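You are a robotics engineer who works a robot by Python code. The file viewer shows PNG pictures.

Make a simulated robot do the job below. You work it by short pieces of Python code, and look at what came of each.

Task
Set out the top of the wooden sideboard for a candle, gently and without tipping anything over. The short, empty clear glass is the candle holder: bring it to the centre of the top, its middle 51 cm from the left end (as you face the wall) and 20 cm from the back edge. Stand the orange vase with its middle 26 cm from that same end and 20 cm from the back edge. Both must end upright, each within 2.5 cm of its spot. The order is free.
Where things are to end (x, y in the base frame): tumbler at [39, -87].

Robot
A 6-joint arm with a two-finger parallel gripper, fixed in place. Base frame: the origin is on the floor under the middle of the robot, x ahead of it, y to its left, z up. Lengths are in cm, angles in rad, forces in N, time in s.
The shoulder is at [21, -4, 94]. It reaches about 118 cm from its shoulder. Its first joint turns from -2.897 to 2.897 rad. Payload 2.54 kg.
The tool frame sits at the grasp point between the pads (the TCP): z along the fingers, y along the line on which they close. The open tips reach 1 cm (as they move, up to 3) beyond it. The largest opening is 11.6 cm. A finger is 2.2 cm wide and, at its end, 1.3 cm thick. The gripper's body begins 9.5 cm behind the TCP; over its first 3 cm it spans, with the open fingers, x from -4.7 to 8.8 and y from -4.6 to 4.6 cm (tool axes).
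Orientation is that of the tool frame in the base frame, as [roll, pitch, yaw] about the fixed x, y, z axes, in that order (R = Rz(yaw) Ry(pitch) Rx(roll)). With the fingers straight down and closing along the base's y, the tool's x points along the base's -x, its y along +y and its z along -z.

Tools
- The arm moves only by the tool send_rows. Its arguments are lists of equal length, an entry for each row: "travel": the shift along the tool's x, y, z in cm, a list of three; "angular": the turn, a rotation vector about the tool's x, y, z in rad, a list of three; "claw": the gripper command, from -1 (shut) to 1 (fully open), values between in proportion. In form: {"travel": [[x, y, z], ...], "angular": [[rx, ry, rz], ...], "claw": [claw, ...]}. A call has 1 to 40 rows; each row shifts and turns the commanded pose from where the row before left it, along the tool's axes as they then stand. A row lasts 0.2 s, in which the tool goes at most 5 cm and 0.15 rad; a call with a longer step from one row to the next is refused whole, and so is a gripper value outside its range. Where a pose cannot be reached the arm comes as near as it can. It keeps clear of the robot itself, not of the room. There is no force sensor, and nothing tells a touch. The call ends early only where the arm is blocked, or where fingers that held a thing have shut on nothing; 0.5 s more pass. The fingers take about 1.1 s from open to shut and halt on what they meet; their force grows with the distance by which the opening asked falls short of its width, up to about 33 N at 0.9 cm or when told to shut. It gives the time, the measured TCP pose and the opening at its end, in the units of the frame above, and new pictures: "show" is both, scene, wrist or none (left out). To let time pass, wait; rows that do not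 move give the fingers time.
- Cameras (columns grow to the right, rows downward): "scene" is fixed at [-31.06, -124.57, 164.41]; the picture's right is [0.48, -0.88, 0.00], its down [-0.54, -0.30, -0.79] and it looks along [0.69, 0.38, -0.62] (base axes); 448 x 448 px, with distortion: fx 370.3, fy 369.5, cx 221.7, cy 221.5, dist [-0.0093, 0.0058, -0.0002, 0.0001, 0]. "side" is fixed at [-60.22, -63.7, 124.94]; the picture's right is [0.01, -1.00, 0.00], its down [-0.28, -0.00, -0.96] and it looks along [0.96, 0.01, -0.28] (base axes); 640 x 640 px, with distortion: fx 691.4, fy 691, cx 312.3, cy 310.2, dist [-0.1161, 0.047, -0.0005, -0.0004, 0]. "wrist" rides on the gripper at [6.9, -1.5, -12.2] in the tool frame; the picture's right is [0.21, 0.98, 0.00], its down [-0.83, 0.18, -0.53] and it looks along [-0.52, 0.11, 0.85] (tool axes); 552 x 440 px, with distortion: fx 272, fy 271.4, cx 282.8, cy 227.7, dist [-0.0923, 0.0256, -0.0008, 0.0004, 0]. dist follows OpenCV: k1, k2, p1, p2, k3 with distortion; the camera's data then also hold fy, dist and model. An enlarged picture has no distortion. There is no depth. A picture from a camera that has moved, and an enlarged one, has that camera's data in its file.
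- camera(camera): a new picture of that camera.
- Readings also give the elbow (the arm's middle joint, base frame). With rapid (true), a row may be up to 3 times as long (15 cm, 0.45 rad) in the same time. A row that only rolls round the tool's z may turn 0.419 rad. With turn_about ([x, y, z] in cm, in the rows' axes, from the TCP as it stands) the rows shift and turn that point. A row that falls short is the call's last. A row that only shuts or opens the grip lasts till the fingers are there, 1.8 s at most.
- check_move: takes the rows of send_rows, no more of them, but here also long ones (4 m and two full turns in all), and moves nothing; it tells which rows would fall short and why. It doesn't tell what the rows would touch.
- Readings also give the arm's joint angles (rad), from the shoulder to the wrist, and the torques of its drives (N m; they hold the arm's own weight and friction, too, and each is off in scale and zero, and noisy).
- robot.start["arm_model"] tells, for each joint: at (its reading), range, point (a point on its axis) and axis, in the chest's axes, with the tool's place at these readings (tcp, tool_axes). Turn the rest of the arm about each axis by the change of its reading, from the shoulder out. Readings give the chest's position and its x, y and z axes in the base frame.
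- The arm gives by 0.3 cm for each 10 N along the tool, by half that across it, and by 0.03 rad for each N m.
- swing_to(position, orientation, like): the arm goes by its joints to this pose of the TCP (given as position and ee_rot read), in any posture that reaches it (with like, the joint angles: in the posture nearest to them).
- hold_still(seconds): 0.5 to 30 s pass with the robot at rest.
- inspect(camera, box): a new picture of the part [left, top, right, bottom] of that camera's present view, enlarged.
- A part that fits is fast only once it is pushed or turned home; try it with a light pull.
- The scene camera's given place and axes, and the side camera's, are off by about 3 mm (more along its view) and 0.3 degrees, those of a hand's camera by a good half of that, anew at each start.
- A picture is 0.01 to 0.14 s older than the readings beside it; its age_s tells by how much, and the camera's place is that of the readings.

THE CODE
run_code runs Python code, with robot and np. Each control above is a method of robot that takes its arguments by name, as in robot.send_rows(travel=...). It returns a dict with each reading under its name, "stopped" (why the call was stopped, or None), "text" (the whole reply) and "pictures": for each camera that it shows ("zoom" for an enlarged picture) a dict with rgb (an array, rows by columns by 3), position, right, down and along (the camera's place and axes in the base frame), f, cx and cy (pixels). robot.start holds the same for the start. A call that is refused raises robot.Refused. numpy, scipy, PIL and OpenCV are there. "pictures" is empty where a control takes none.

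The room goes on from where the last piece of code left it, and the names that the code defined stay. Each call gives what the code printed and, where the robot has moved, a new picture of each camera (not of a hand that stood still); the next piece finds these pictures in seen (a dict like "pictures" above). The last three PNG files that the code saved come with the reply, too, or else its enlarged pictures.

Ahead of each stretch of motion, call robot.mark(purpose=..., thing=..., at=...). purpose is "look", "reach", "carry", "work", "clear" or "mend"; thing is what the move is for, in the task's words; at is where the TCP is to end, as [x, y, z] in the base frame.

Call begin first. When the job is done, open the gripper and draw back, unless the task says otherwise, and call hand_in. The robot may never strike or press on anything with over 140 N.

Request:
begin()

```text
The code runs in /workdir/runs/start0.
time: 0.0
position: [28.86, -33.8, 111.32]
ee_rot: [3.14, -0.004, -3.14]
gripper_width: 11.61
joint angles: [1.311, -0.435, 0.0, 1.532, -0.002, 1.571, -1.311]
joint torques: [-0.49, -2.62, 0.7, -14.84, 0.06, -0.13, -0.14]
elbow: [16.38, 14.02, 134.4]
chest position: [21.06, -0.06, 93.96]
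chest axes: [[1.0, -0.0002, -0.0005], [0.0002, 1.0, 0.0005], [0.0005, -0.0005, 1.0]]
at 0 s; pictures: scene, wrist, side
```

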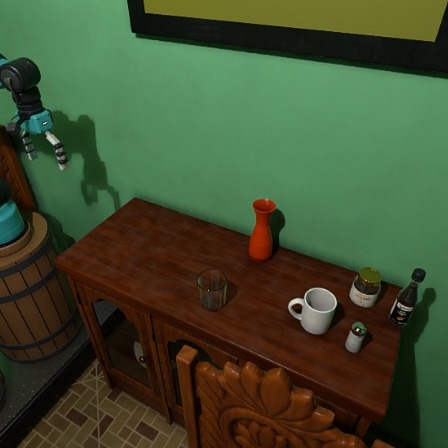

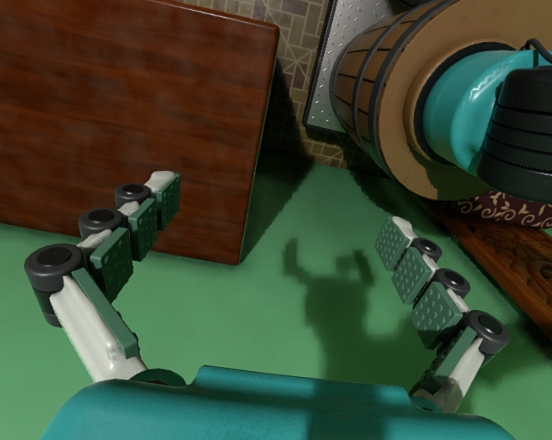

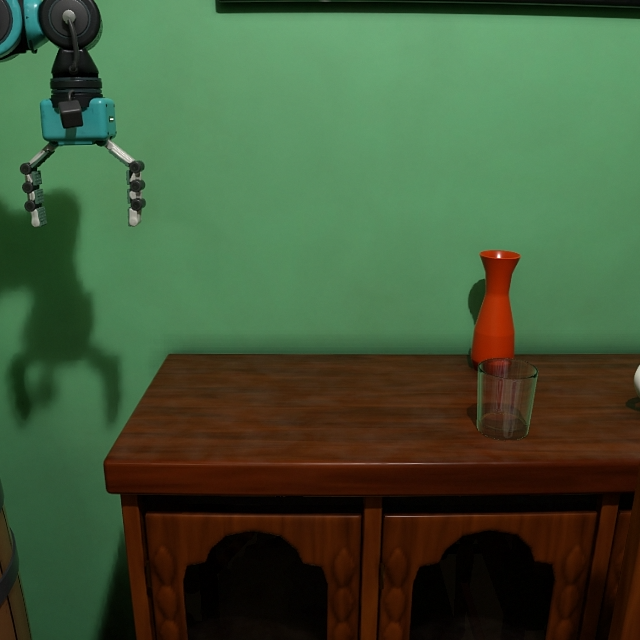

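```python
print(robot.start.keys())
print(robot.start["arm_model"])
for k,v in robot.start["pictures"].items():
    print(k,{a:(b if a!='rgb' else b.shape) for a,b in v.items()})
print([m for m in dir(robot) if not m.startswith('_')])
r1=robot.inspect(camera="side",box=[420,235,640,455])
r2=robot.inspect(camera="scene",box=[175,185,305,315])
for r in (r1,r2):
    print(r['text']); print({a:(b if a!='rgb' else b.shape) for a,b in r['pictures']['zoom'].items()})
```

```text
dict_keys(['stopped', 'text', 'time', 'position', 'ee_rot', 'gripper_width', 'joint angles', 'joint torques', 'elbow', 'chest position', 'chest axes', 'pictures', 'arm_model'])
{'at': [1.31127, -0.43494, 0.0, 1.53188, -0.00105, 1.57045, -1.31074], 'range': [[-2.86234, 2.86234], [-0.90757, 1.46608], [0.0, 0.0], [0.48869, 2.9147], [-2.86234, 2.86234], [-2.00713, 2.00713], [-3.00197, 3.00197]], 'point': [[-0.04, -3.96, -15.92], [-0.04, -3.96, 0.08], [-1.49, 1.49, 12.19], [-4.87, 14.19, 40.45], [5.25, -23.94, 42.01], [7.81, -33.6, 42.01], [7.81, -33.61, 35.51]], 'axis': [[0.0005, -0.0005, -1.0], [0.0, 0.0, 0.0], [0.0, 0.0, 0.0], [0.0, 0.0, 0.0], [0.2565, -0.9665, 0.0005], [0.9665, 0.2565, -0.0007], [-0.0004, -0.0011, -1.0]], 'slides': [False, False, False, False, False, False, False], 'tcp': [7.8, -33.63, 17.51], 'tool_axes': [[-1.0, 0.0006, 0.0004], [0.0006, 1.0, -0.0011], [-0.0004, -0.0011, -1.0]]}
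scene {'position': array([ -31.06, -124.57,  164.41]), 'right': array([ 0.4788, -0.8779,  0.    ]), 'down': array([-0.5429, -0.2961, -0.7858]), 'along': array([ 0.6899,  0.3763, -0.6184]), 'f': 370.3, 'cx': 221.7, 'cy': 221.5, 'fy': 369.5, 'dist': array([-0.0093,  0.0058, -0.0002,  0.0001,  0.    ]), 'model': 'radial', 'age_s': 0.062, 'rgb': (448, 448, 3)}
wrist {'position': array([ 22.03, -35.21, 123.57]), 'right': array([-2.145e-01,  9.768e-01, -1.000e-04]), 'down': array([0.826 , 0.1814, 0.5337]), 'along': array([ 0.5212,  0.1143, -0.8458]), 'f': 272.0, 'cx': 282.8, 'cy': 227.7, 'fy': 271.4, 'dist': array([-0.0923,  0.0256, -0.0008,  0.0004,  0.    ]), 'model': 'radial', 'age_s': 0.045, 'rgb': (440, 552, 3)}
side {'position': array([-60.22, -63.7 , 124.94]), 'right': array([ 0.0055, -1.    ,  0.    ]), 'down': array([-0.2812, -0.0015, -0.9596]), 'along': array([ 0.9596,  0.0053, -0.2812]), 'f': 691.4, 'cx': 312.3, 'cy': 310.2, 'fy': 691.0, 'dist': array([-0.1161,  0.047 , -0.0005, -0.0004,  0.    ]), 'model': 'radial', 'age_s': 0.05, 'rgb': (640, 640, 3)}
['Refused', 'start']
2.78 times; it has an f, cx and cy of its own
{'position': array([-60.22, -63.7 , 124.94]), 'right': array([ 0.0055, -1.    ,  0.    ]), 'down': array([-0.2812, -0.0015, -0.9596]), 'along': array([ 0.9596,  0.0053, -0.2812]), 'f': 1925.2, 'cx': -301.0, 'cy': 219.3, 'age_s': 0.05, 'rgb': (640, 640, 3)}
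3.43 times; it has an f, cx and cy of its own
{'position': array([ -31.06, -124.57,  164.41]), 'right': array([ 0.4788, -0.8779,  0.    ]), 'down': array([-0.5429, -0.2961, -0.7858]), 'along': array([ 0.6899,  0.3763, -0.6184]), 'f': 1271.9, 'cx': 161.0, 'cy': 125.7, 'age_s': 0.062, 'rgb': (448, 448, 3)}
at 0 s; pictures: 002_zoom.png, 003_zoom.png
```

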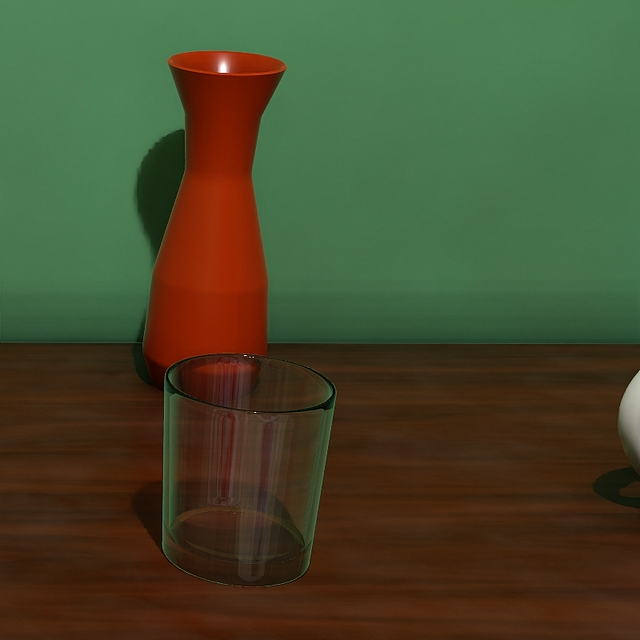

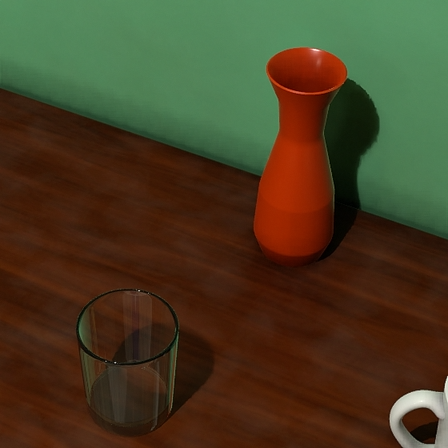

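```python
import cv2
from PIL import Image
from scipy.spatial.transform import Rotation as Rot
from scipy.optimize import least_squares
np.set_printoptions(precision=3,suppress=True)
def Kof(c): return np.array([[c['f'],0,c['cx']],[0,c.get('fy',c['f']),c['cy']],[0,0,1.]])
def ray(c,u,v):
    p=cv2.undistortPointsIter(np.array([[[u,v]]],float),Kof(c),np.array(c.get('dist',np.zeros(5)),float),None,None,(3,100,1e-9))[0,0]
    d=p[0]*c['right']+p[1]*c['down']+c['along']
    return np.array(c['position'],float),d/np.linalg.norm(d)
def proj(c,P):
    P=np.atleast_2d(P)-c['position']
    Q=np.stack([P@c['right'],P@c['down'],P@c['along']],1)
    return cv2.projectPoints(Q,np.zeros(3),np.zeros(3),Kof(c),np.array(c.get('dist',np.zeros(5)),float))[0][:,0]
def tri(*rs):
    A=np.zeros((3,3));b=np.zeros(3)
    for o,d in rs:
        M=np.eye(3)-np.outer(d,d);A+=M;b+=M@o
    p=np.linalg.solve(A,b)
    return p,[round(float(np.linalg.norm(np.cross(p-o,d))),2) for o,d in rs]
def onz(c,u,v,z):
    o,d=ray(c,u,v);return o+d*(z-o[2])/d[2]
S=robot.start['pictures']
z1=r1['pictures']['zoom'];z2=r2['pictures']['zoom']
print('vase rim',tri(ray(z1,227,63),ray(z2,307,70)))
print('glass rim',tri(ray(z1,250,382),ray(z2,128,326)))
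print('BL',tri(ray(S['side'],169,354),ray(S['scene'],135,197),ray(S['wrist'],239,264)))
print('FL',tri(ray(S['side'],105,461),ray(S['scene'],56,260),ray(S['wrist'],279,27)))
r3=robot.inspect(camera="side",box=[80,340,240,500])
r4=robot.inspect(camera="scene",box=[45,180,155,290])
r5=robot.inspect(camera="scene",box=[275,255,448,428])
```

```text
vase rim (array([ 50.759, -93.928, 102.116]), [0.13, 0.13])
glass rim (array([ 27.271, -89.87 ,  91.19 ]), [0.08, 0.08])
BL (array([ 58.598, -36.514,  81.532]), [0.24, 0.14, 0.36])
FL (array([ 18.402, -36.666,  81.445]), [0.18, 0.33, 0.23])
at 0 s; pictures: 004_zoom.png, 005_zoom.png, 006_zoom.png
```

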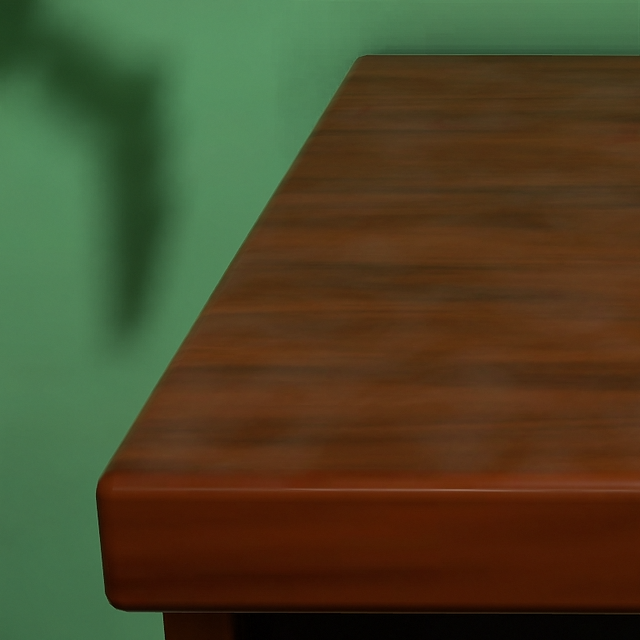

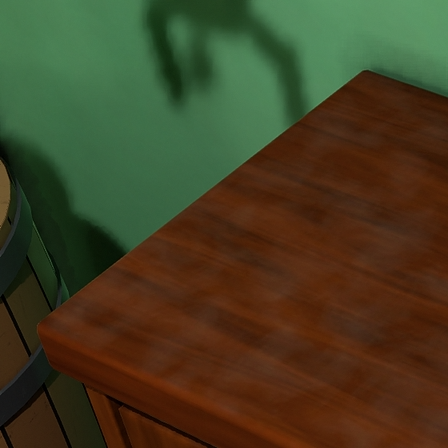

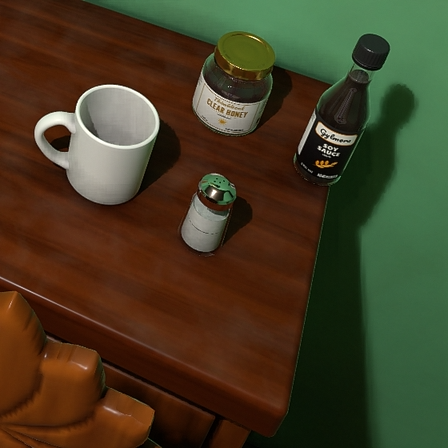

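```python
z3,z4,z5=[r['pictures']['zoom'] for r in (r3,r4,r5)]
print('BL',tri(ray(z3,359,55),ray(z4,365,69),ray(S['wrist'],239,264)),tri(ray(z3,359,55),ray(z4,365,69)))
print('FL',tri(ray(z3,95,484),ray(z4,35,326),ray(S['wrist'],280,26)),tri(ray(z3,95,484),ray(z4,35,326)))
for zt in (81.5,82):
    print(zt,'FR',onz(z5,287,414,zt),'R edge',onz(z5,328,190,zt),'back',onz(z5,300,75,zt),onz(z5,95,0,zt),onz(z1,50,343,zt),onz(z1,600,344,zt),onz(z2,0,88,zt),onz(z2,448,241,zt))
    print('mug',onz(z5,105,175,zt))
r6=robot.inspect(camera="side",box=[455,345,560,450])
r7=robot.inspect(camera="scene",box=[175,252,250,327])
r8=robot.inspect(camera="scene",box=[225,192,300,267])
z6,z7,z8=[r['pictures']['zoom'] for r in (r6,r7,r8)]
```

```text
BL (array([ 58.461, -36.474,  81.657]), [0.2, 0.13, 0.32]) (array([ 58.463, -36.641,  81.8  ]), [0.01, 0.01])
FL (array([ 18.065, -36.433,  81.585]), [0.09, 0.07, 0.03]) (array([ 18.099, -36.389,  81.551]), [0.07, 0.07])
81.5 FR [  18.595 -138.217   81.5  ] R edge [  43.956 -138.077   81.5  ] back [  59.101 -132.993   81.5  ] [  59.94  -108.237   81.5  ] [ 59.199 -86.14   81.5  ] [  59.206 -122.252   81.5  ] [ 58.854 -55.439  81.5  ] [  58.954 -106.373   81.5  ]
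mug [  34.777 -117.386   81.5  ]
82 FR [  18.295 -138.135   82.   ] R edge [  43.503 -137.996   82.   ] back [  58.557 -132.942   82.   ] [  59.392 -108.335   82.   ] [ 57.825 -85.882  82.   ] [  57.831 -121.578   82.   ] [ 58.312 -55.856  82.   ] [  58.411 -106.482   82.   ]
mug [  34.38 -117.43   82.  ]
at 0 s; pictures: 007_zoom.png, 008_zoom.png, 009_zoom.png
```

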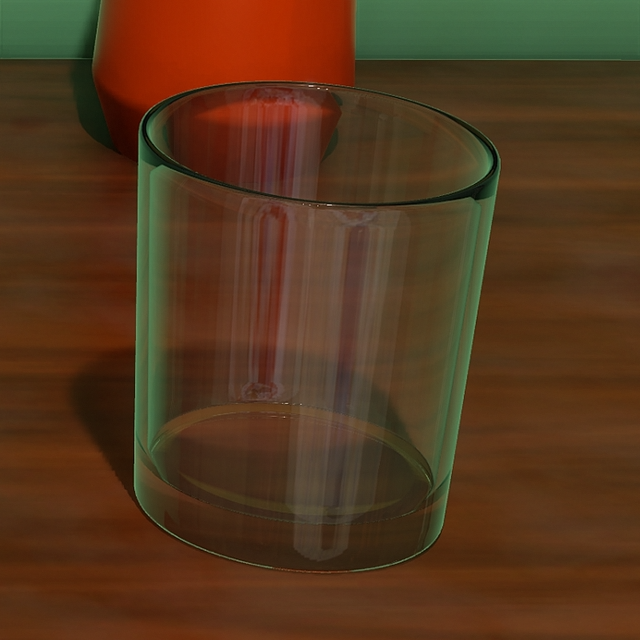

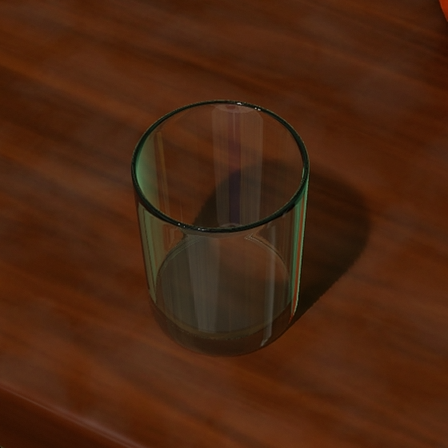

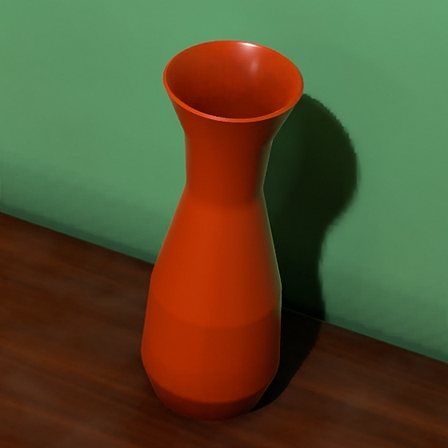

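```python
def fitcirc(obs,x0,fixz=None):
    def res(p):
        z=p[2] if fixz is None else fixz
        return [np.linalg.norm(onz(c,u,v,z)[:2]-p[:2])-p[3] for c,pts in obs for u,v in pts]+([0] if fixz is None else [p[2]-fixz])
    s=least_squares(res,x0);return s.x,np.abs(s.fun).max()
print('glass rim',fitcirc([(z6,[(139,128),(200,86),(280,81),(400,98),(470,126),(501,165),(460,198),(360,207),(250,197),(170,168)]),(z7,[(132,168),(160,118),(222,100),(280,117),(310,165),(285,212),(220,233),(160,217)])],[27,-90,91,4]))
print('glass base',fitcirc([(z6,[(134,492),(160,528),(230,561),(330,573),(400,562),(442,528)]),(z7,[(155,318),(180,346),(222,357),(265,346),(292,318)])],[27,-90,81.6,4]))
print('vase rim',fitcirc([(z1,[(167,61),(200,51),(250,53),(287,67),(250,76),(200,73)]),(z8,[(163,78),(190,48),(232,40),(280,52),(304,83),(280,113),(235,122),(185,109)])],[50,-94,102,3]))
def prof(c,ax,pts):
    for u,v in pts:
        o,d=ray(c,u,v)
        t=((ax-o[:2])@d[:2])/(d[:2]@d[:2]);p=o+t*d
        print((u,v),'z %.1f r %.2f'%(p[2],np.linalg.norm(p[:2]-ax)))
prof(z1,np.array([50.76,-93.93]),[(167,61),(287,67),(185,112),(261,117),(185,170),(252,175),(153,275),(268,280),(143,345),(267,345),(152,382)])
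```

```text
glass rim (array([ 27.371, -89.791,  91.085,   4.034]), np.float64(0.16062719179751284))
glass base (array([ 27.335, -89.818,  81.883,   3.409]), np.float64(0.215428391986471))
vase rim (array([ 50.987, -93.857, 101.984,   3.468]), np.float64(0.3100573180166002))
(167, 61) z 102.0 r 3.33
(287, 67) z 102.0 r 3.46
(185, 112) z 98.9 r 2.09
(261, 117) z 98.9 r 2.25
(185, 170) z 95.4 r 1.85
(252, 175) z 95.4 r 2.02
(153, 275) z 88.7 r 3.28
(268, 280) z 89.0 r 3.44
(143, 345) z 84.1 r 3.59
(267, 345) z 84.9 r 3.71
(152, 382) z 81.8 r 2.89
at 0 s; pictures: none, as the robot has not moved
```

```python
print('frame corner',tri(ray(S['side'],217,12),ray(S['scene'],136,37)))
r9=robot.inspect(camera="side",box=[0,70,170,240])
r10=robot.inspect(camera="scene",box=[0,50,125,175])
r11=robot.inspect(camera="wrist",box=[0,0,552,440])
z9,z10,z11=[r['pictures']['zoom'] for r in (r9,r10,r11)]
```

```text
frame corner (array([ 58.909, -47.547, 140.583]), [0.0, 0.0])
at 0 s; pictures: 010_zoom.png, 011_zoom.png, 012_zoom.png
```

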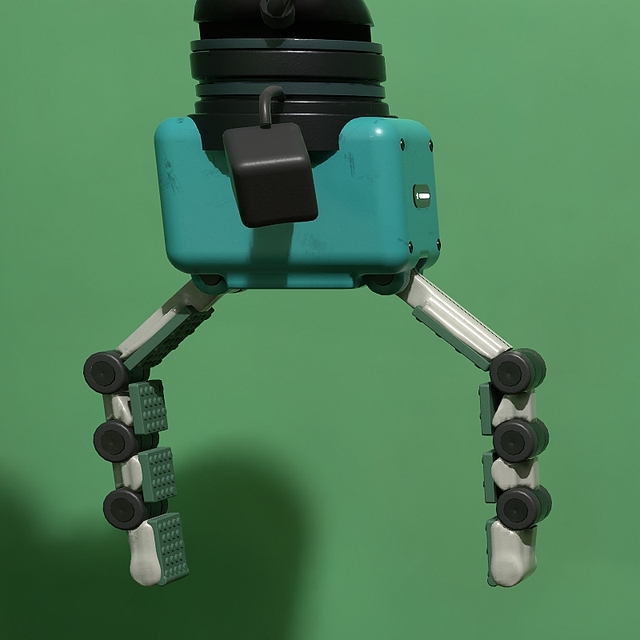

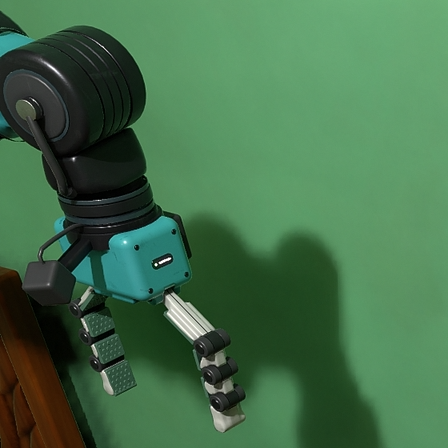

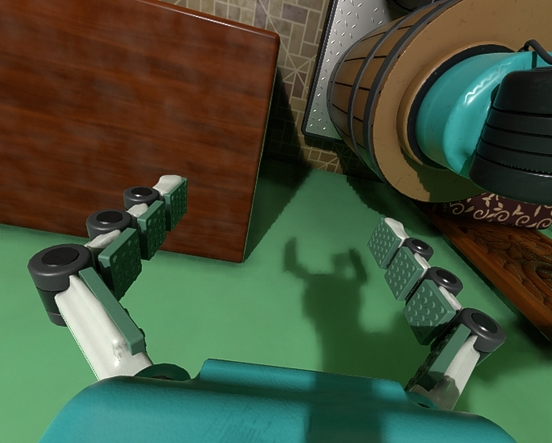

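```python
def onx(c,u,v,x):
    o,d=ray(c,u,v);return o+d*(x-o[0])/d[0]
p0=np.array(robot.start['position']);R0=Rot.from_euler('xyz',robot.start['ee_rot'])
for n,(u,v) in dict(tipL=(166,586),padtopL=(158,520),midbotL=(153,502),midtopL=(149,455),kn=(103,373),base=(207,277),tipR=(488,586),padtopR=(486,522),knR=(510,375),baseR=(385,279)).items():
    print(n,onx(z9,u,v,27.76)-p0)
def ori(az,tilt):
    # fingers lean by tilt from straight down toward azimuth az; camera on the near/under side
    a=np.radians(az);t=np.radians(tilt)
    h=np.array([np.cos(a),np.sin(a),0]);up=np.array([0,0,1.])
    z=h*np.sin(t)-up*np.cos(t);x=-h*np.cos(t)-up*np.sin(t)
    return Rot.from_matrix(np.stack([x,np.cross(z,x),z],1))
def rows_from(p,R,poses):
    T=[];A=[]
    for q,Q in poses:
        T.append(R.inv().apply(np.array(q)-p).tolist());A.append((R.inv()*Q).as_rotvec().tolist());p=np.array(q,float);R=Q
    return T,A
for tg in (10,20,30):
    poses=[([27,-80,99],ori(-85,tg)),([27.3,-89.8,87.5],ori(-85,tg)),([38.8,-87.3,90.5],ori(-80,tg)),([38.8,-87.3,87.5],ori(-80,tg)),([38,-83,97],ori(-80,tg)),([48,-85,103],ori(-75,55)),([50.85,-93.9,97],ori(-75,55)),([50.85,-93.9,100],ori(-75,55)),([38.8,-62.3,100],ori(-75,55)),([38.8,-62.3,97],ori(-75,55)),([35.8,-51,107],ori(-75,55))]
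    T,A=rows_from(p0,R0,poses)
    print(tg,robot.check_move(travel=T,angular=A,claw=[1]*len(T))['text'])
```

```text
tipL [-1.1    6.051 -0.886]
padtopL [-1.1    6.07   1.492]
midbotL [-1.1    6.177  2.135]
midtopL [-1.1    6.129  3.8  ]
kn [-1.1    7.425  6.662]
base [-1.1    3.398  9.948]
tipR [-1.1   -5.589 -0.875]
padtopR [-1.1   -5.692  1.43 ]
knR [-1.1   -6.931  6.599]
baseR [-1.1   -2.81   9.882]
10 every row is in reach
20 every row is in reach
30 every row is in reach
at 0 s; pictures: scene, wrist, side
```

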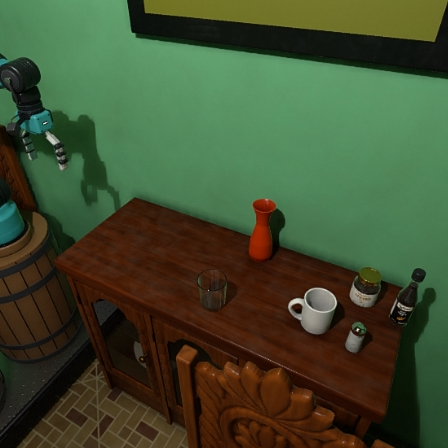

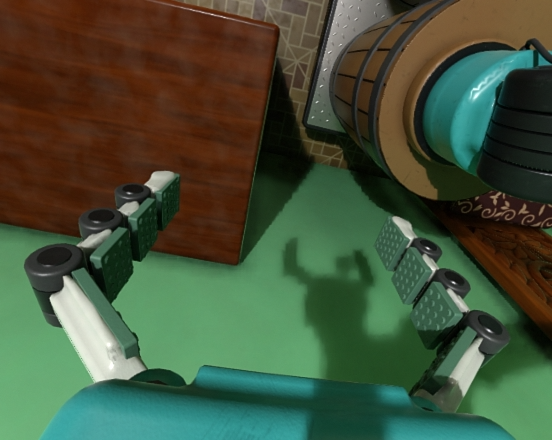

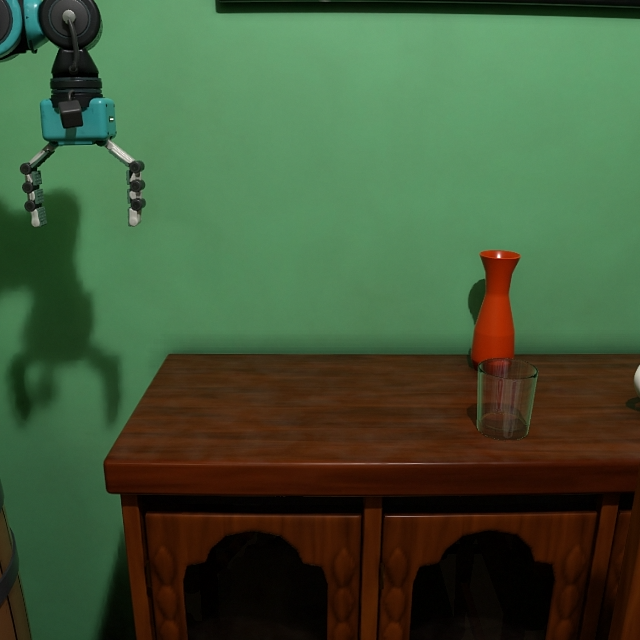

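```python
from scipy.spatial.transform import Slerp
from math import comb
cmd=dict(p=np.array([28.86,-33.75,111.4]),R=ori(0,0),c=1.0)
def bez(P,s):
    n=len(P)-1;s=np.asarray(s)[:,None]
    return sum(comb(n,i)*s**i*(1-s)**(n-i)*np.array(P[i],float) for i in range(n+1))
def plan(ctrl,R1=None,n=20,c1=None,rspan=(0,1),cspan=(0,1)):
    P=[cmd['p']]+[np.array(q,float) for q in ctrl]
    R1=cmd['R'] if R1 is None else R1;c1=cmd['c'] if c1 is None else c1
    ss=np.linspace(0,1,500);C=bez(P,ss);L=np.r_[0,np.cumsum(np.linalg.norm(np.diff(C,axis=0),axis=1))];L/=L[-1]
    t=np.arange(1,n+1)/n;e=0.5-0.5*np.cos(np.pi*t)
    pts=bez(P,np.interp(e,L,ss))
    def w(sp):
        u=np.clip((t-sp[0])/(sp[1]-sp[0]),0,1);return 0.5-0.5*np.cos(np.pi*u)
    Rs=Slerp([0,1],Rot.concatenate([cmd['R'],R1]))(w(rspan))
    cl=cmd['c']+(c1-cmd['c'])*w(cspan)
    return [(pts[i],Rs[i]) for i in range(n)],[float(x) for x in cl]
def go(pl,show=None):
    poses,cl=pl
    T,A=rows_from(cmd['p'],cmd['R'],poses)
    print('max step',np.linalg.norm(T,axis=1).max().round(2),np.linalg.norm(A,axis=1).max().round(3))
    kw={} if show is None else dict(show=show)
    r=robot.send_rows(travel=T,angular=A,claw=cl,**kw)
    cmd.update(p=poses[-1][0].copy(),R=poses[-1][1],c=cl[-1])
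    print(r['text']);print('stopped',r['stopped'],'err',np.array(r['position'])-cmd['p'],(Rot.from_euler('xyz',r['ee_rot'])*cmd['R'].inv()).as_rotvec())
    return r
def grip(cl):
    r=robot.send_rows(travel=[[0,0,0]]*len(cl),angular=[[0,0,0]]*len(cl),claw=[float(c) for c in cl]);cmd['c']=float(cl[-1]);print(r['text'],r['stopped']);return r
def claw(w): return 2*w/11.6-1
Rg=ori(-80,15);zg=Rg.apply([0,0,1])
G=np.array([27.33,-89.85,89.2])
pre=G-8*zg
pl=plan([[28.5,-55,112],pre-9*zg,pre],Rg,n=22,rspan=(0,0.92))
T,A=rows_from(cmd['p'],cmd['R'],pl[0]);ck=robot.check_move(travel=T,angular=A,claw=pl[1])['text'];print(ck)
if 'every row is in reach' in ck:
    robot.mark(purpose="reach",thing="short clear glass",at=G.tolist())
    r=go(pl)
```

```text
every row is in reach
max step 4.12 0.11
time: 5.4
position: [26.93, -87.68, 96.82]
ee_rot: [-3.14, 0.265, 1.747]
gripper_width: 11.61
joint angles: [1.508, 0.695, 0.0, 1.761, 0.03, 1.307, -0.117]
joint torques: [-0.52, -35.32, 0.43, -15.82, 0.21, -0.56, 0.0]
elbow: [22.72, -32.66, 128.27]
joints allow a turn about the tool's z of: [2.967, -2.793]
chest position: [21.02, -0.23, 93.91]
chest axes: [[1.0, 0.0, -0.0005], [0.0, 1.0, 0.0025], [0.0005, -0.0025, 1.0]]
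stopped None err [-0.04   0.131 -0.107] [-0.003  0.001  0.001]
at 5 s; pictures: scene, wrist, side
```

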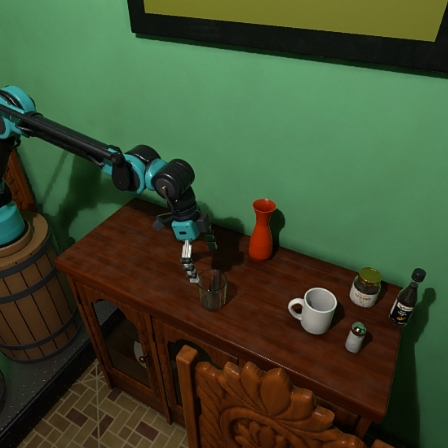

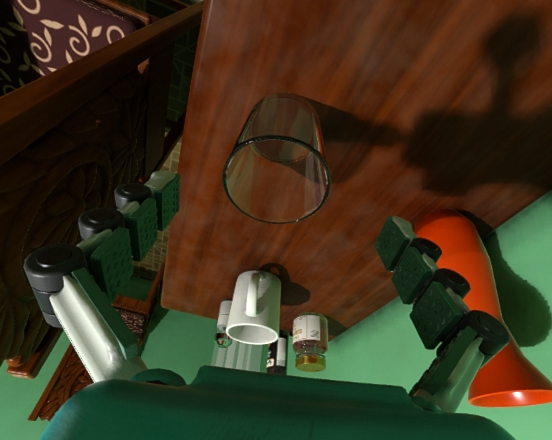

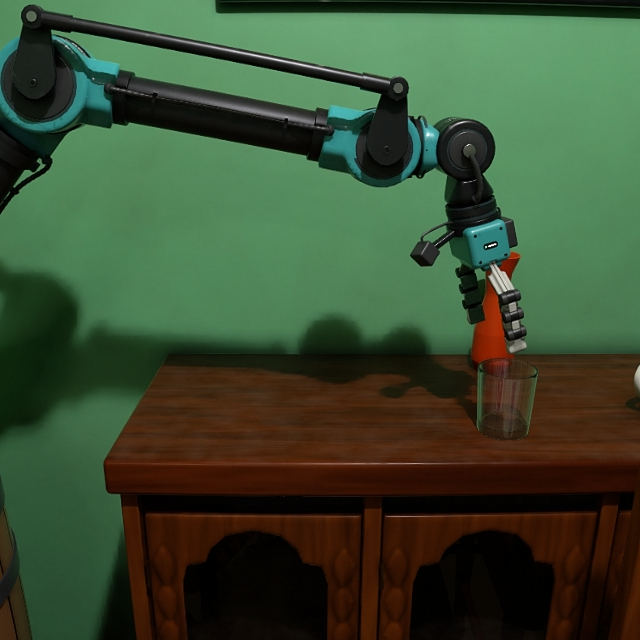

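```python
w1=seen['wrist']
def circ(c,r,z):
    a=np.linspace(0,2*np.pi,48);return np.stack([c[0]+r*np.cos(a),c[1]+r*np.sin(a),np.full_like(a,z)],1)
def overlay(c,cs,name,k=2):
    im=cv2.resize(np.ascontiguousarray(c['rgb']),None,fx=k,fy=k,interpolation=cv2.INTER_CUBIC)
    for P in cs:
        for u,v in proj(c,P):
            if abs(u)<3000 and abs(v)<3000: cv2.circle(im,(int(round((u+.5)*k-.5)),int(round((v+.5)*k-.5))),1,(255,255,0),-1)
    Image.fromarray(im).save(name)
Vc=np.array([50.85,-93.9])
overlay(w1,[circ(G,4.03,91.1),circ(G,3.45,81.6),circ(Vc,3.4,102),circ(Vc,1.95,95.4),circ(Vc,3.65,84.5)],'o.png')
wp=[(222,180),(232,152),(250,139),(275,135),(305,142),(324,160),(331,182),(320,208),(280,224),(240,212)]
print(fitcirc([(w1,wp)],[27,-90,91.1,4],fixz=91.1))
```

```text
(array([ 27.026, -90.136,  91.1  ,   3.999]), np.float64(0.0723378471280931))
at 5 s; pictures: o.png
```

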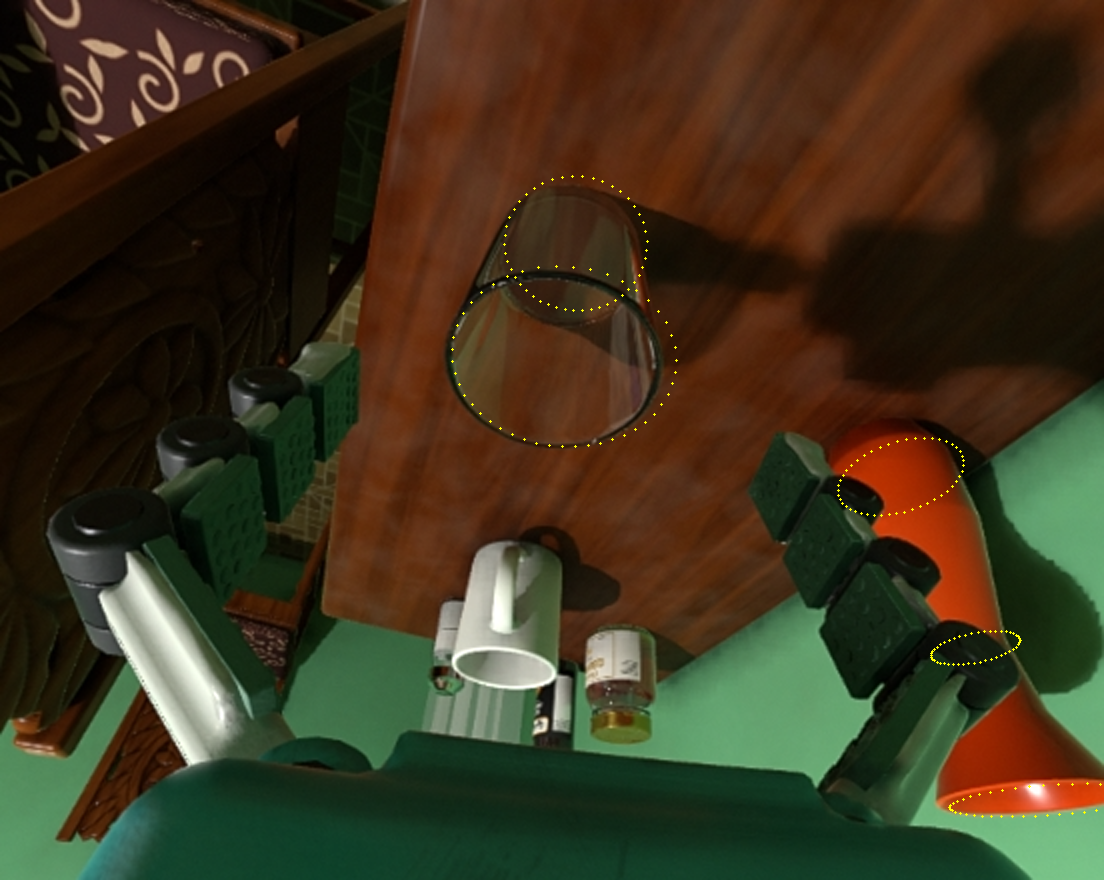

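```python
G=np.array([27.15,-90.12,89.2])
robot.mark(purpose="reach",thing="short clear glass",at=G.tolist())
poses,cl=plan([G],n=7)
for w in (10.6,9.6,8.8,8.2,7.7,7.2):
    poses.append(poses[-1]);cl.append(claw(w))
r=go((poses,cl))
robot.inspect(camera="side",box=[430,300,590,460]);robot.inspect(camera="scene",box=[160,220,270,330])
```

```text
max step 1.8 0.0
time: 9.7
position: [27.22, -90.06, 89.11]
ee_rot: [-3.138, 0.263, 1.747]
gripper_width: 7.7
joint angles: [1.506, 0.801, 0.0, 1.878, 0.028, 1.307, -0.115]
joint torques: [-0.67, -37.01, 0.48, -14.32, 0.11, -0.18, -0.04]
elbow: [22.95, -35.96, 124.84]
joints allow a turn about the tool's z of: [2.967, -2.793]
chest position: [21.02, -0.24, 93.91]
chest axes: [[1.0, 0.0, -0.0005], [0.0, 1.0, 0.0025], [0.0005, -0.0025, 1.0]]
stopped None err [ 0.07  0.06 -0.09] [-0.002  0.003  0.001]
at 10 s; pictures: scene, wrist, side, 021_zoom.png, 022_zoom.png
```

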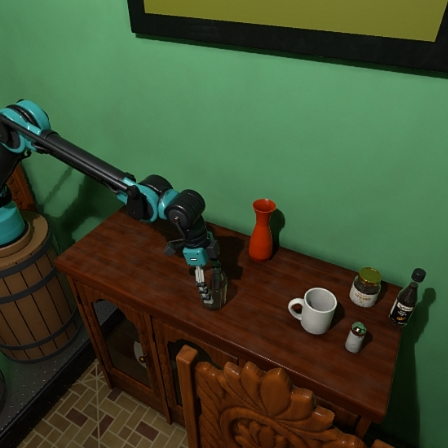

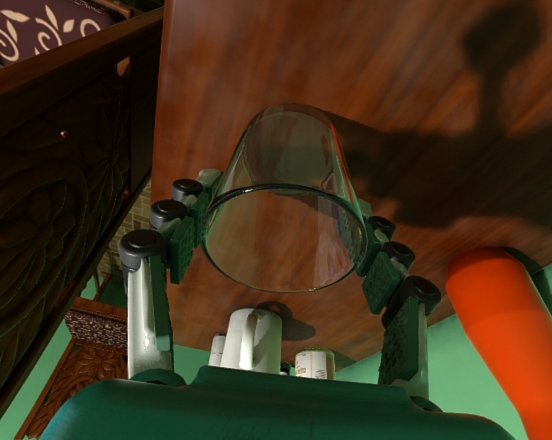

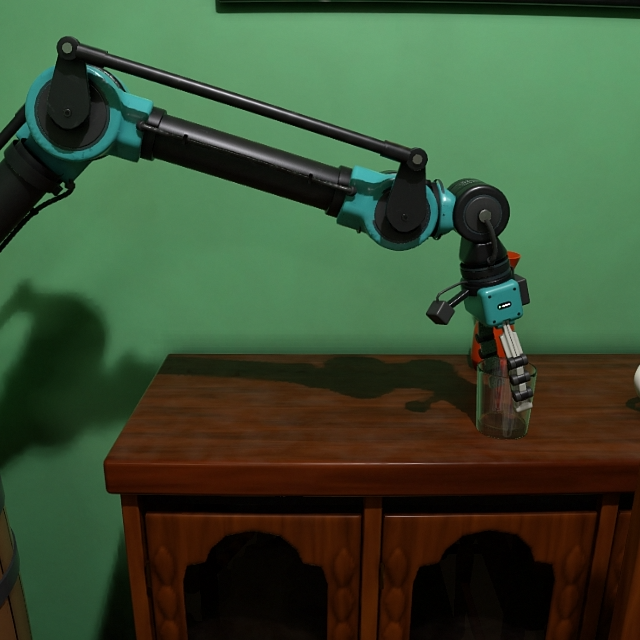

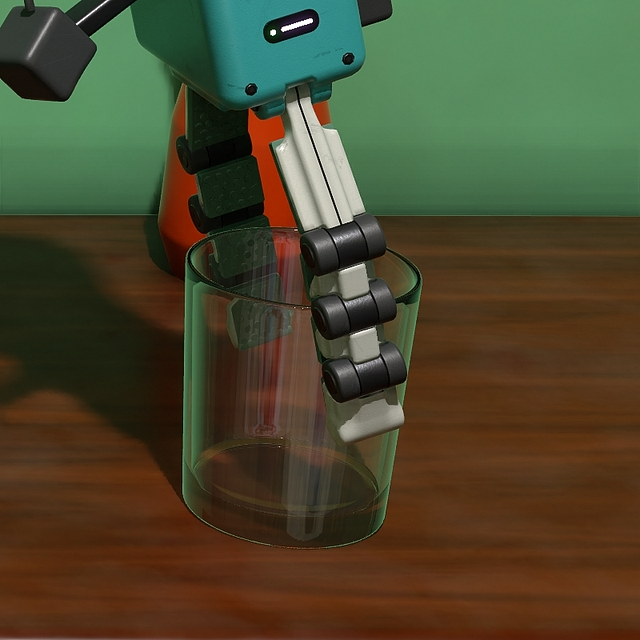

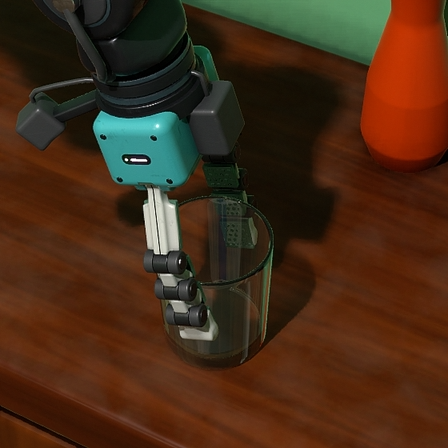

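```python
w2=seen['wrist']
GT=np.array([38.72,-87.3,89.2])
robot.mark(purpose="carry",thing="short clear glass",at=GT.tolist())
r=go(plan([G+[0,0,4.5],GT+[0,0,4.5],GT+[0,0,1.0]],n=14))
robot.inspect(camera="side",box=[390,280,550,440])
```

```text
max step 1.62 0.0
time: 13.5
position: [38.7, -87.36, 90.13]
ee_rot: [-3.138, 0.263, 1.747]
gripper_width: 7.7
joint angles: [1.358, 0.766, 0.0, 1.878, -0.012, 1.307, 0.038]
joint torques: [-0.45, -37.67, 0.69, -15.74, 0.14, -0.62, 0.03]
elbow: [27.45, -34.23, 126.1]
joints allow a turn about the tool's z of: [2.967, -2.967]
chest position: [21.04, -0.25, 93.91]
chest axes: [[1.0, 0.0, -0.0006], [0.0, 1.0, 0.0027], [0.0006, -0.0027, 1.0]]
stopped None err [-0.02 -0.06 -0.07] [-0.002  0.003  0.001]
at 13 s; pictures: scene, wrist, side, 025_zoom.png
```

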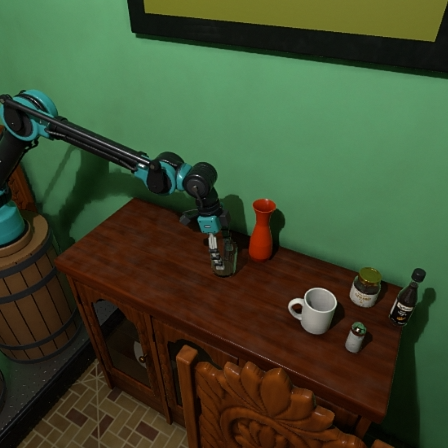

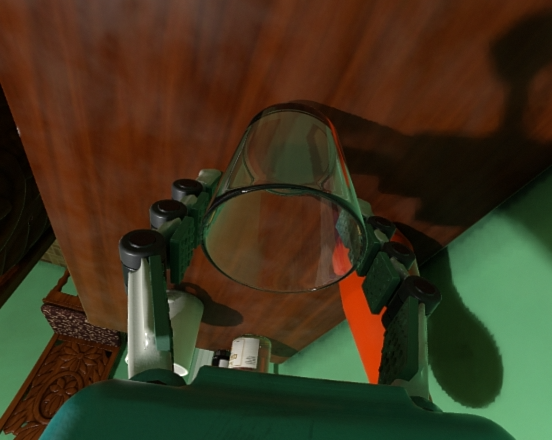

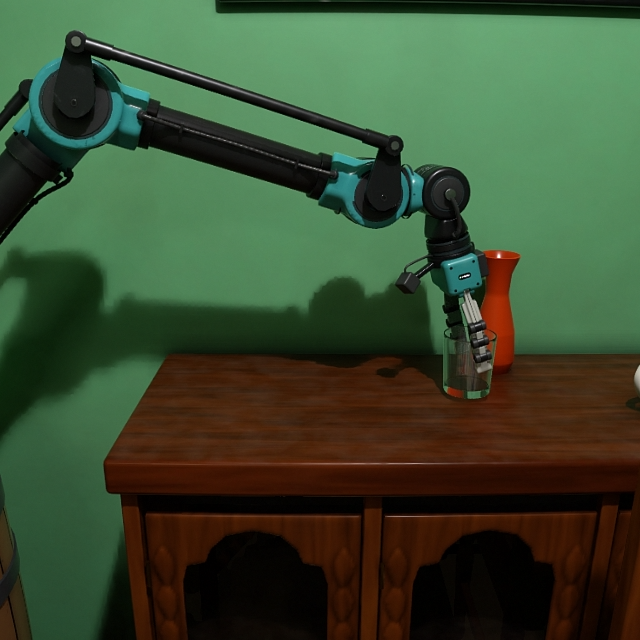

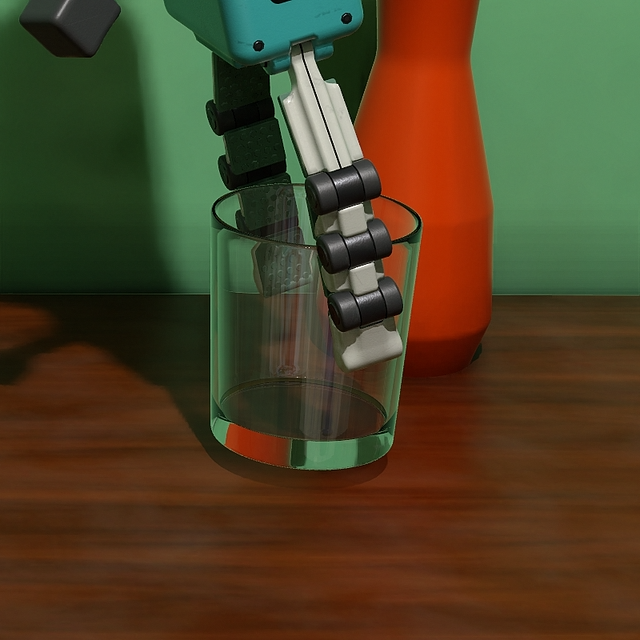

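```python
r=go(plan([GT+[0,0,-0.1]],n=5))
robot.mark(purpose="clear",thing="short clear glass",at=(GT-7*zg).tolist())
poses=[(cmd['p'].copy(),cmd['R'])]
r=grip([claw(10.2)])
def handpts(p,R,w):
    ext=np.sqrt(5.23**2-(w/2+1.38-3.1)**2)-3.28
    P=[]
    for s in (-1,1):
        for z in np.linspace(-7.5+ext,0.95+ext,10):
            for x in (-1.15,0,1.15):
                for y in (w/2,w/2+1.2,w/2+2.3): P.append([x,s*y,z])
    for x in np.linspace(-4.7,8.8,7):
        for y in np.linspace(-4.8,4.8,5):
            for z in (-9.5,-12.5,-15): P.append([x,y,z])
    return p+R.apply(P)
vprof=np.array([[81.6,2.9],[84.5,3.65],[88.8,3.36],[95.4,1.93],[98.9,2.17],[102,3.4]]);gprof=np.array([[81.6,3.45],[91.1,4.03]])
def dist_rev(P,c,pr):
    zz=np.linspace(pr[0,0],pr[-1,0],80);rr=np.interp(zz,pr[:,0],pr[:,1])
    rad=np.linalg.norm(P[:,:2]-c[:2],axis=1)
    return np.sqrt(np.maximum(rad[:,None]-rr,0)**2+(P[:,2:3]-zz)**2).min()
Vc=np.array([50.7,-94.15])
Rv=ori(-72.5,55);zv=Rv.apply([0,0,1])
V=np.r_[Vc,97.0]-1.6*zv
preV=V-7.5*zv
pl=plan([cmd['p']-14*zg,preV-8*zv+[0,0,-1.5],preV],Rv,n=17,c1=claw(8.6),rspan=(0.25,0.95),cspan=(0.45,0.9))
for (p,R),c in zip(*pl):
    H=handpts(p,R,(c+1)*5.8);print(p,'vase %.1f glass %.1f xmax %.1f'%(dist_rev(H,Vc,vprof),dist_rev(H,GT,gprof),H[:,0].max()))
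T,A=rows_from(cmd['p'],cmd['R'],pl[0]);print(robot.check_move(travel=T,angular=A,claw=pl[1])['text'])
```

```text
max step 0.34 0.0
time: 14.5
position: [38.76, -87.24, 89.1]
ee_rot: [-3.138, 0.263, 1.747]
gripper_width: 7.7
joint angles: [1.358, 0.775, 0.0, 1.899, -0.012, 1.307, 0.038]
joint torques: [-0.25, -36.97, 0.63, -14.74, 0.0, -0.24, -0.11]
elbow: [27.73, -34.54, 125.58]
joints allow a turn about the tool's z of: [2.967, -2.967]
chest position: [21.04, -0.25, 93.91]
chest axes: [[1.0, 0.0, -0.0006], [0.0, 1.0, 0.0027], [0.0006, -0.0027, 1.0]]
stopped None err [ 0.04  0.06 -0.  ] [-0.002  0.003  0.001]
time: 15.5
position: [38.67, -87.43, 88.91]
ee_rot: [-3.137, 0.261, 1.746]
gripper_width: 10.15
joint angles: [1.358, 0.777, 0.0, 1.901, -0.012, 1.307, 0.038]
joint torques: [-0.39, -36.92, 0.75, -14.98, 0.12, -0.55, -0.01]
elbow: [27.71, -34.33, 125.73]
joints allow a turn about the tool's z of: [2.967, -2.967]
chest position: [21.03, -0.24, 93.91]
chest axes: [[1.0, 0.0, -0.0006], [0.0, 1.0, 0.0025], [0.0006, -0.0025, 1.0]] None
[ 38.712 -87.251  89.285] vase 4.6 glass 1.1 xmax 46.3
[ 38.694 -87.105  89.832] vase 4.7 glass 1.1 xmax 46.2
[ 38.687 -86.861  90.723] vase 5.0 glass 1.1 xmax 46.2
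[ 38.722 -86.522  91.924] vase 5.5 glass 1.0 xmax 46.3
[ 38.843 -86.093  93.389] vase 6.1 glass 1.0 xmax 46.4
[ 39.1   -85.585  95.055] vase 6.8 glass 2.2 xmax 46.7
[ 39.553 -85.018  96.845] vase 7.6 glass 3.8 xmax 47.1
[ 40.257 -84.431  98.662] vase 7.7 glass 5.5 xmax 47.9
[ 41.263 -83.886 100.386] vase 7.3 glass 7.2 xmax 48.8
[ 42.593 -83.492 101.87 ] vase 7.0 glass 8.6 xmax 50.1
[ 44.197 -83.419 102.926] vase 6.6 glass 9.5 xmax 51.6
[ 45.829 -83.85  103.365] vase 6.0 glass 9.9 xmax 53.1
[ 47.077 -84.706 103.239] vase 5.2 glass 9.8 xmax 54.2
[ 47.823 -85.636 102.881] vase 4.3 glass 9.5 xmax 54.9
[ 48.218 -86.394 102.534] vase 3.7 glass 9.2 xmax 55.3
[ 48.404 -86.876 102.301] vase 3.3 glass 9.0 xmax 55.4
[ 48.458 -87.041 102.22 ] vase 3.2 glass 8.9 xmax 55.5
every row is in reach
at 16 s; pictures: scene, wrist, side
```

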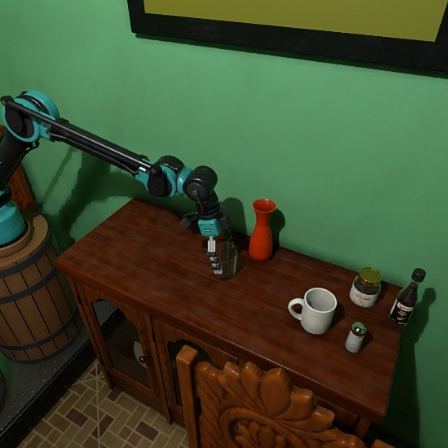

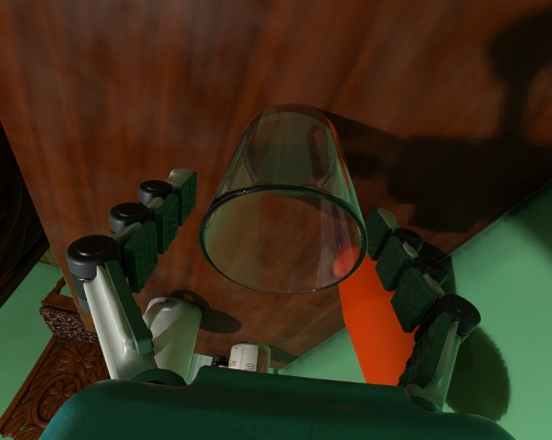

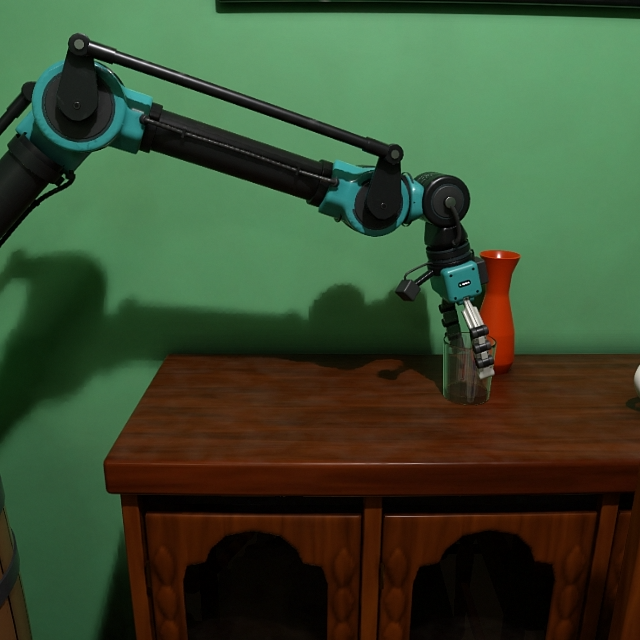

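```python
robot.mark(purpose="reach",thing="orange vase",at=V.tolist())
r=go(pl,show="wrist")
w3=r['pictures']['wrist']
overlay(w3,[circ(GT,4.03,91.1),circ(GT,3.45,81.6)]+[circ(Vc,rr,zz) for zz,rr in vprof],'o.png')
```

```text
max step 2.07 0.093
time: 19.4
position: [48.22, -87.02, 102.08]
ee_rot: [-3.138, 0.958, 1.876]
gripper_width: 8.64
joint angles: [1.248, 0.499, 0.0, 2.004, -0.026, 0.611, 0.031]
joint torques: [-0.52, -30.65, 0.24, -15.58, 0.17, -1.64, -0.1]
elbow: [27.8, -24.03, 132.97]
joints allow a turn about the tool's z of: [2.967, -2.967]
chest position: [21.04, -0.19, 93.91]
chest axes: [[1.0, 0.0, -0.0006], [0.0, 1.0, 0.0021], [0.0006, -0.0021, 1.0]]
stopped None err [-0.238  0.021 -0.14 ] [ 0.001  0.003 -0.003]
at 19 s; pictures: scene, wrist, side, o.png
```

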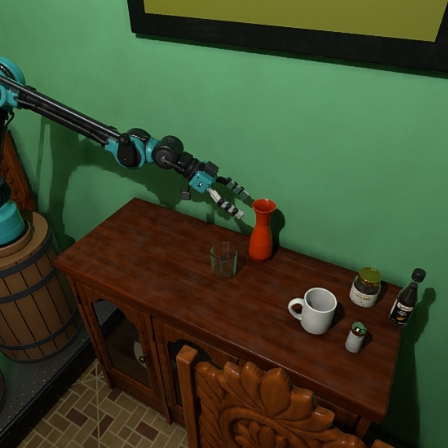

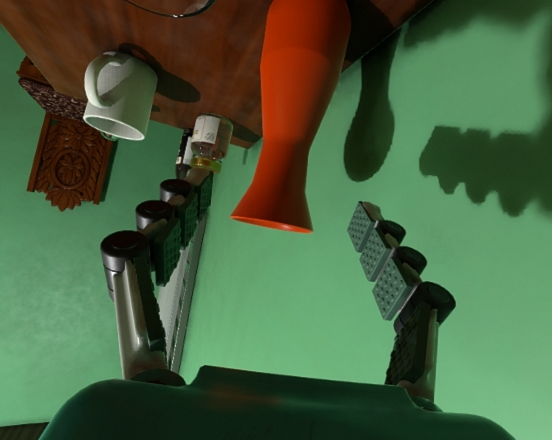

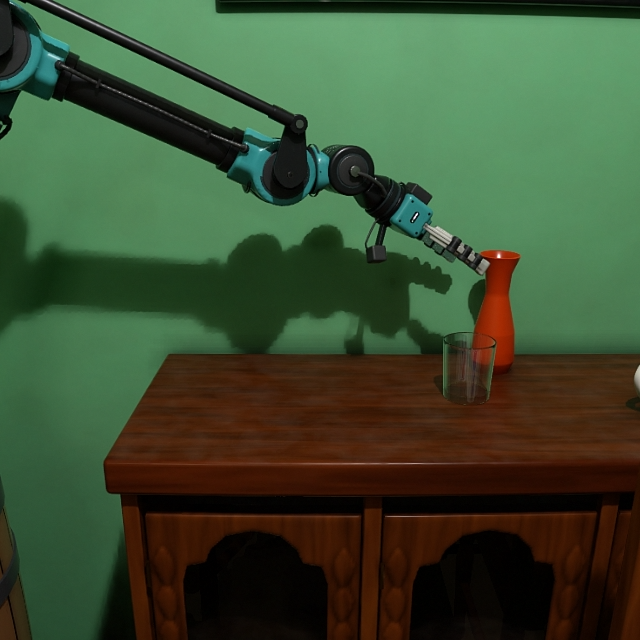

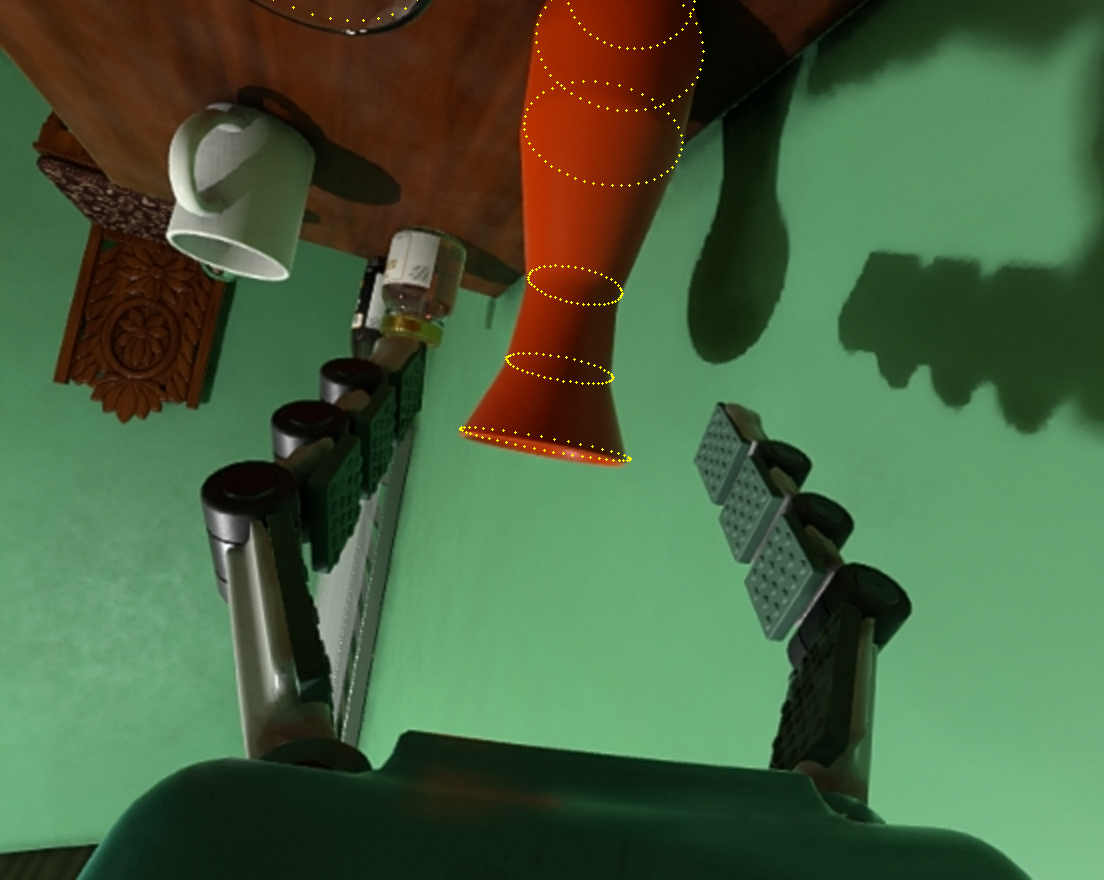

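```python
V=V+[0.15,0,0.1]
robot.mark(purpose="reach",thing="orange vase",at=V.tolist())
poses,cl=plan([V],n=7)
for w in (7.4,6.2,5.2,4.5,3.9,3.3):
    poses.append(poses[-1]);cl.append(claw(w))
r=go((poses,cl))
robot.inspect(camera="side",box=[430,230,580,380]);robot.inspect(camera="scene",box=[205,175,300,270])
```

```text
max step 1.66 0.0
time: 24.2
position: [50.31, -92.84, 98.15]
ee_rot: [3.141, 0.959, 1.875]
gripper_width: 4.09
joint angles: [1.248, 0.665, 0.0, 2.007, -0.028, 0.609, 0.035]
joint torques: [-0.77, -35.4, 0.68, -15.18, -0.02, -1.61, 0.03]
elbow: [29.56, -30.21, 128.91]
joints allow a turn about the tool's z of: [2.967, -2.967]
chest position: [21.04, -0.22, 93.91]
chest axes: [[1.0, 0.0, -0.0006], [0.0, 1.0, 0.0024], [0.0006, -0.0024, 1.0]]
stopped None err [-0.146  0.06   0.132] [ 0.001 -0.    -0.001]
at 24 s; pictures: scene, wrist, side, 034_zoom.png, 035_zoom.png
```

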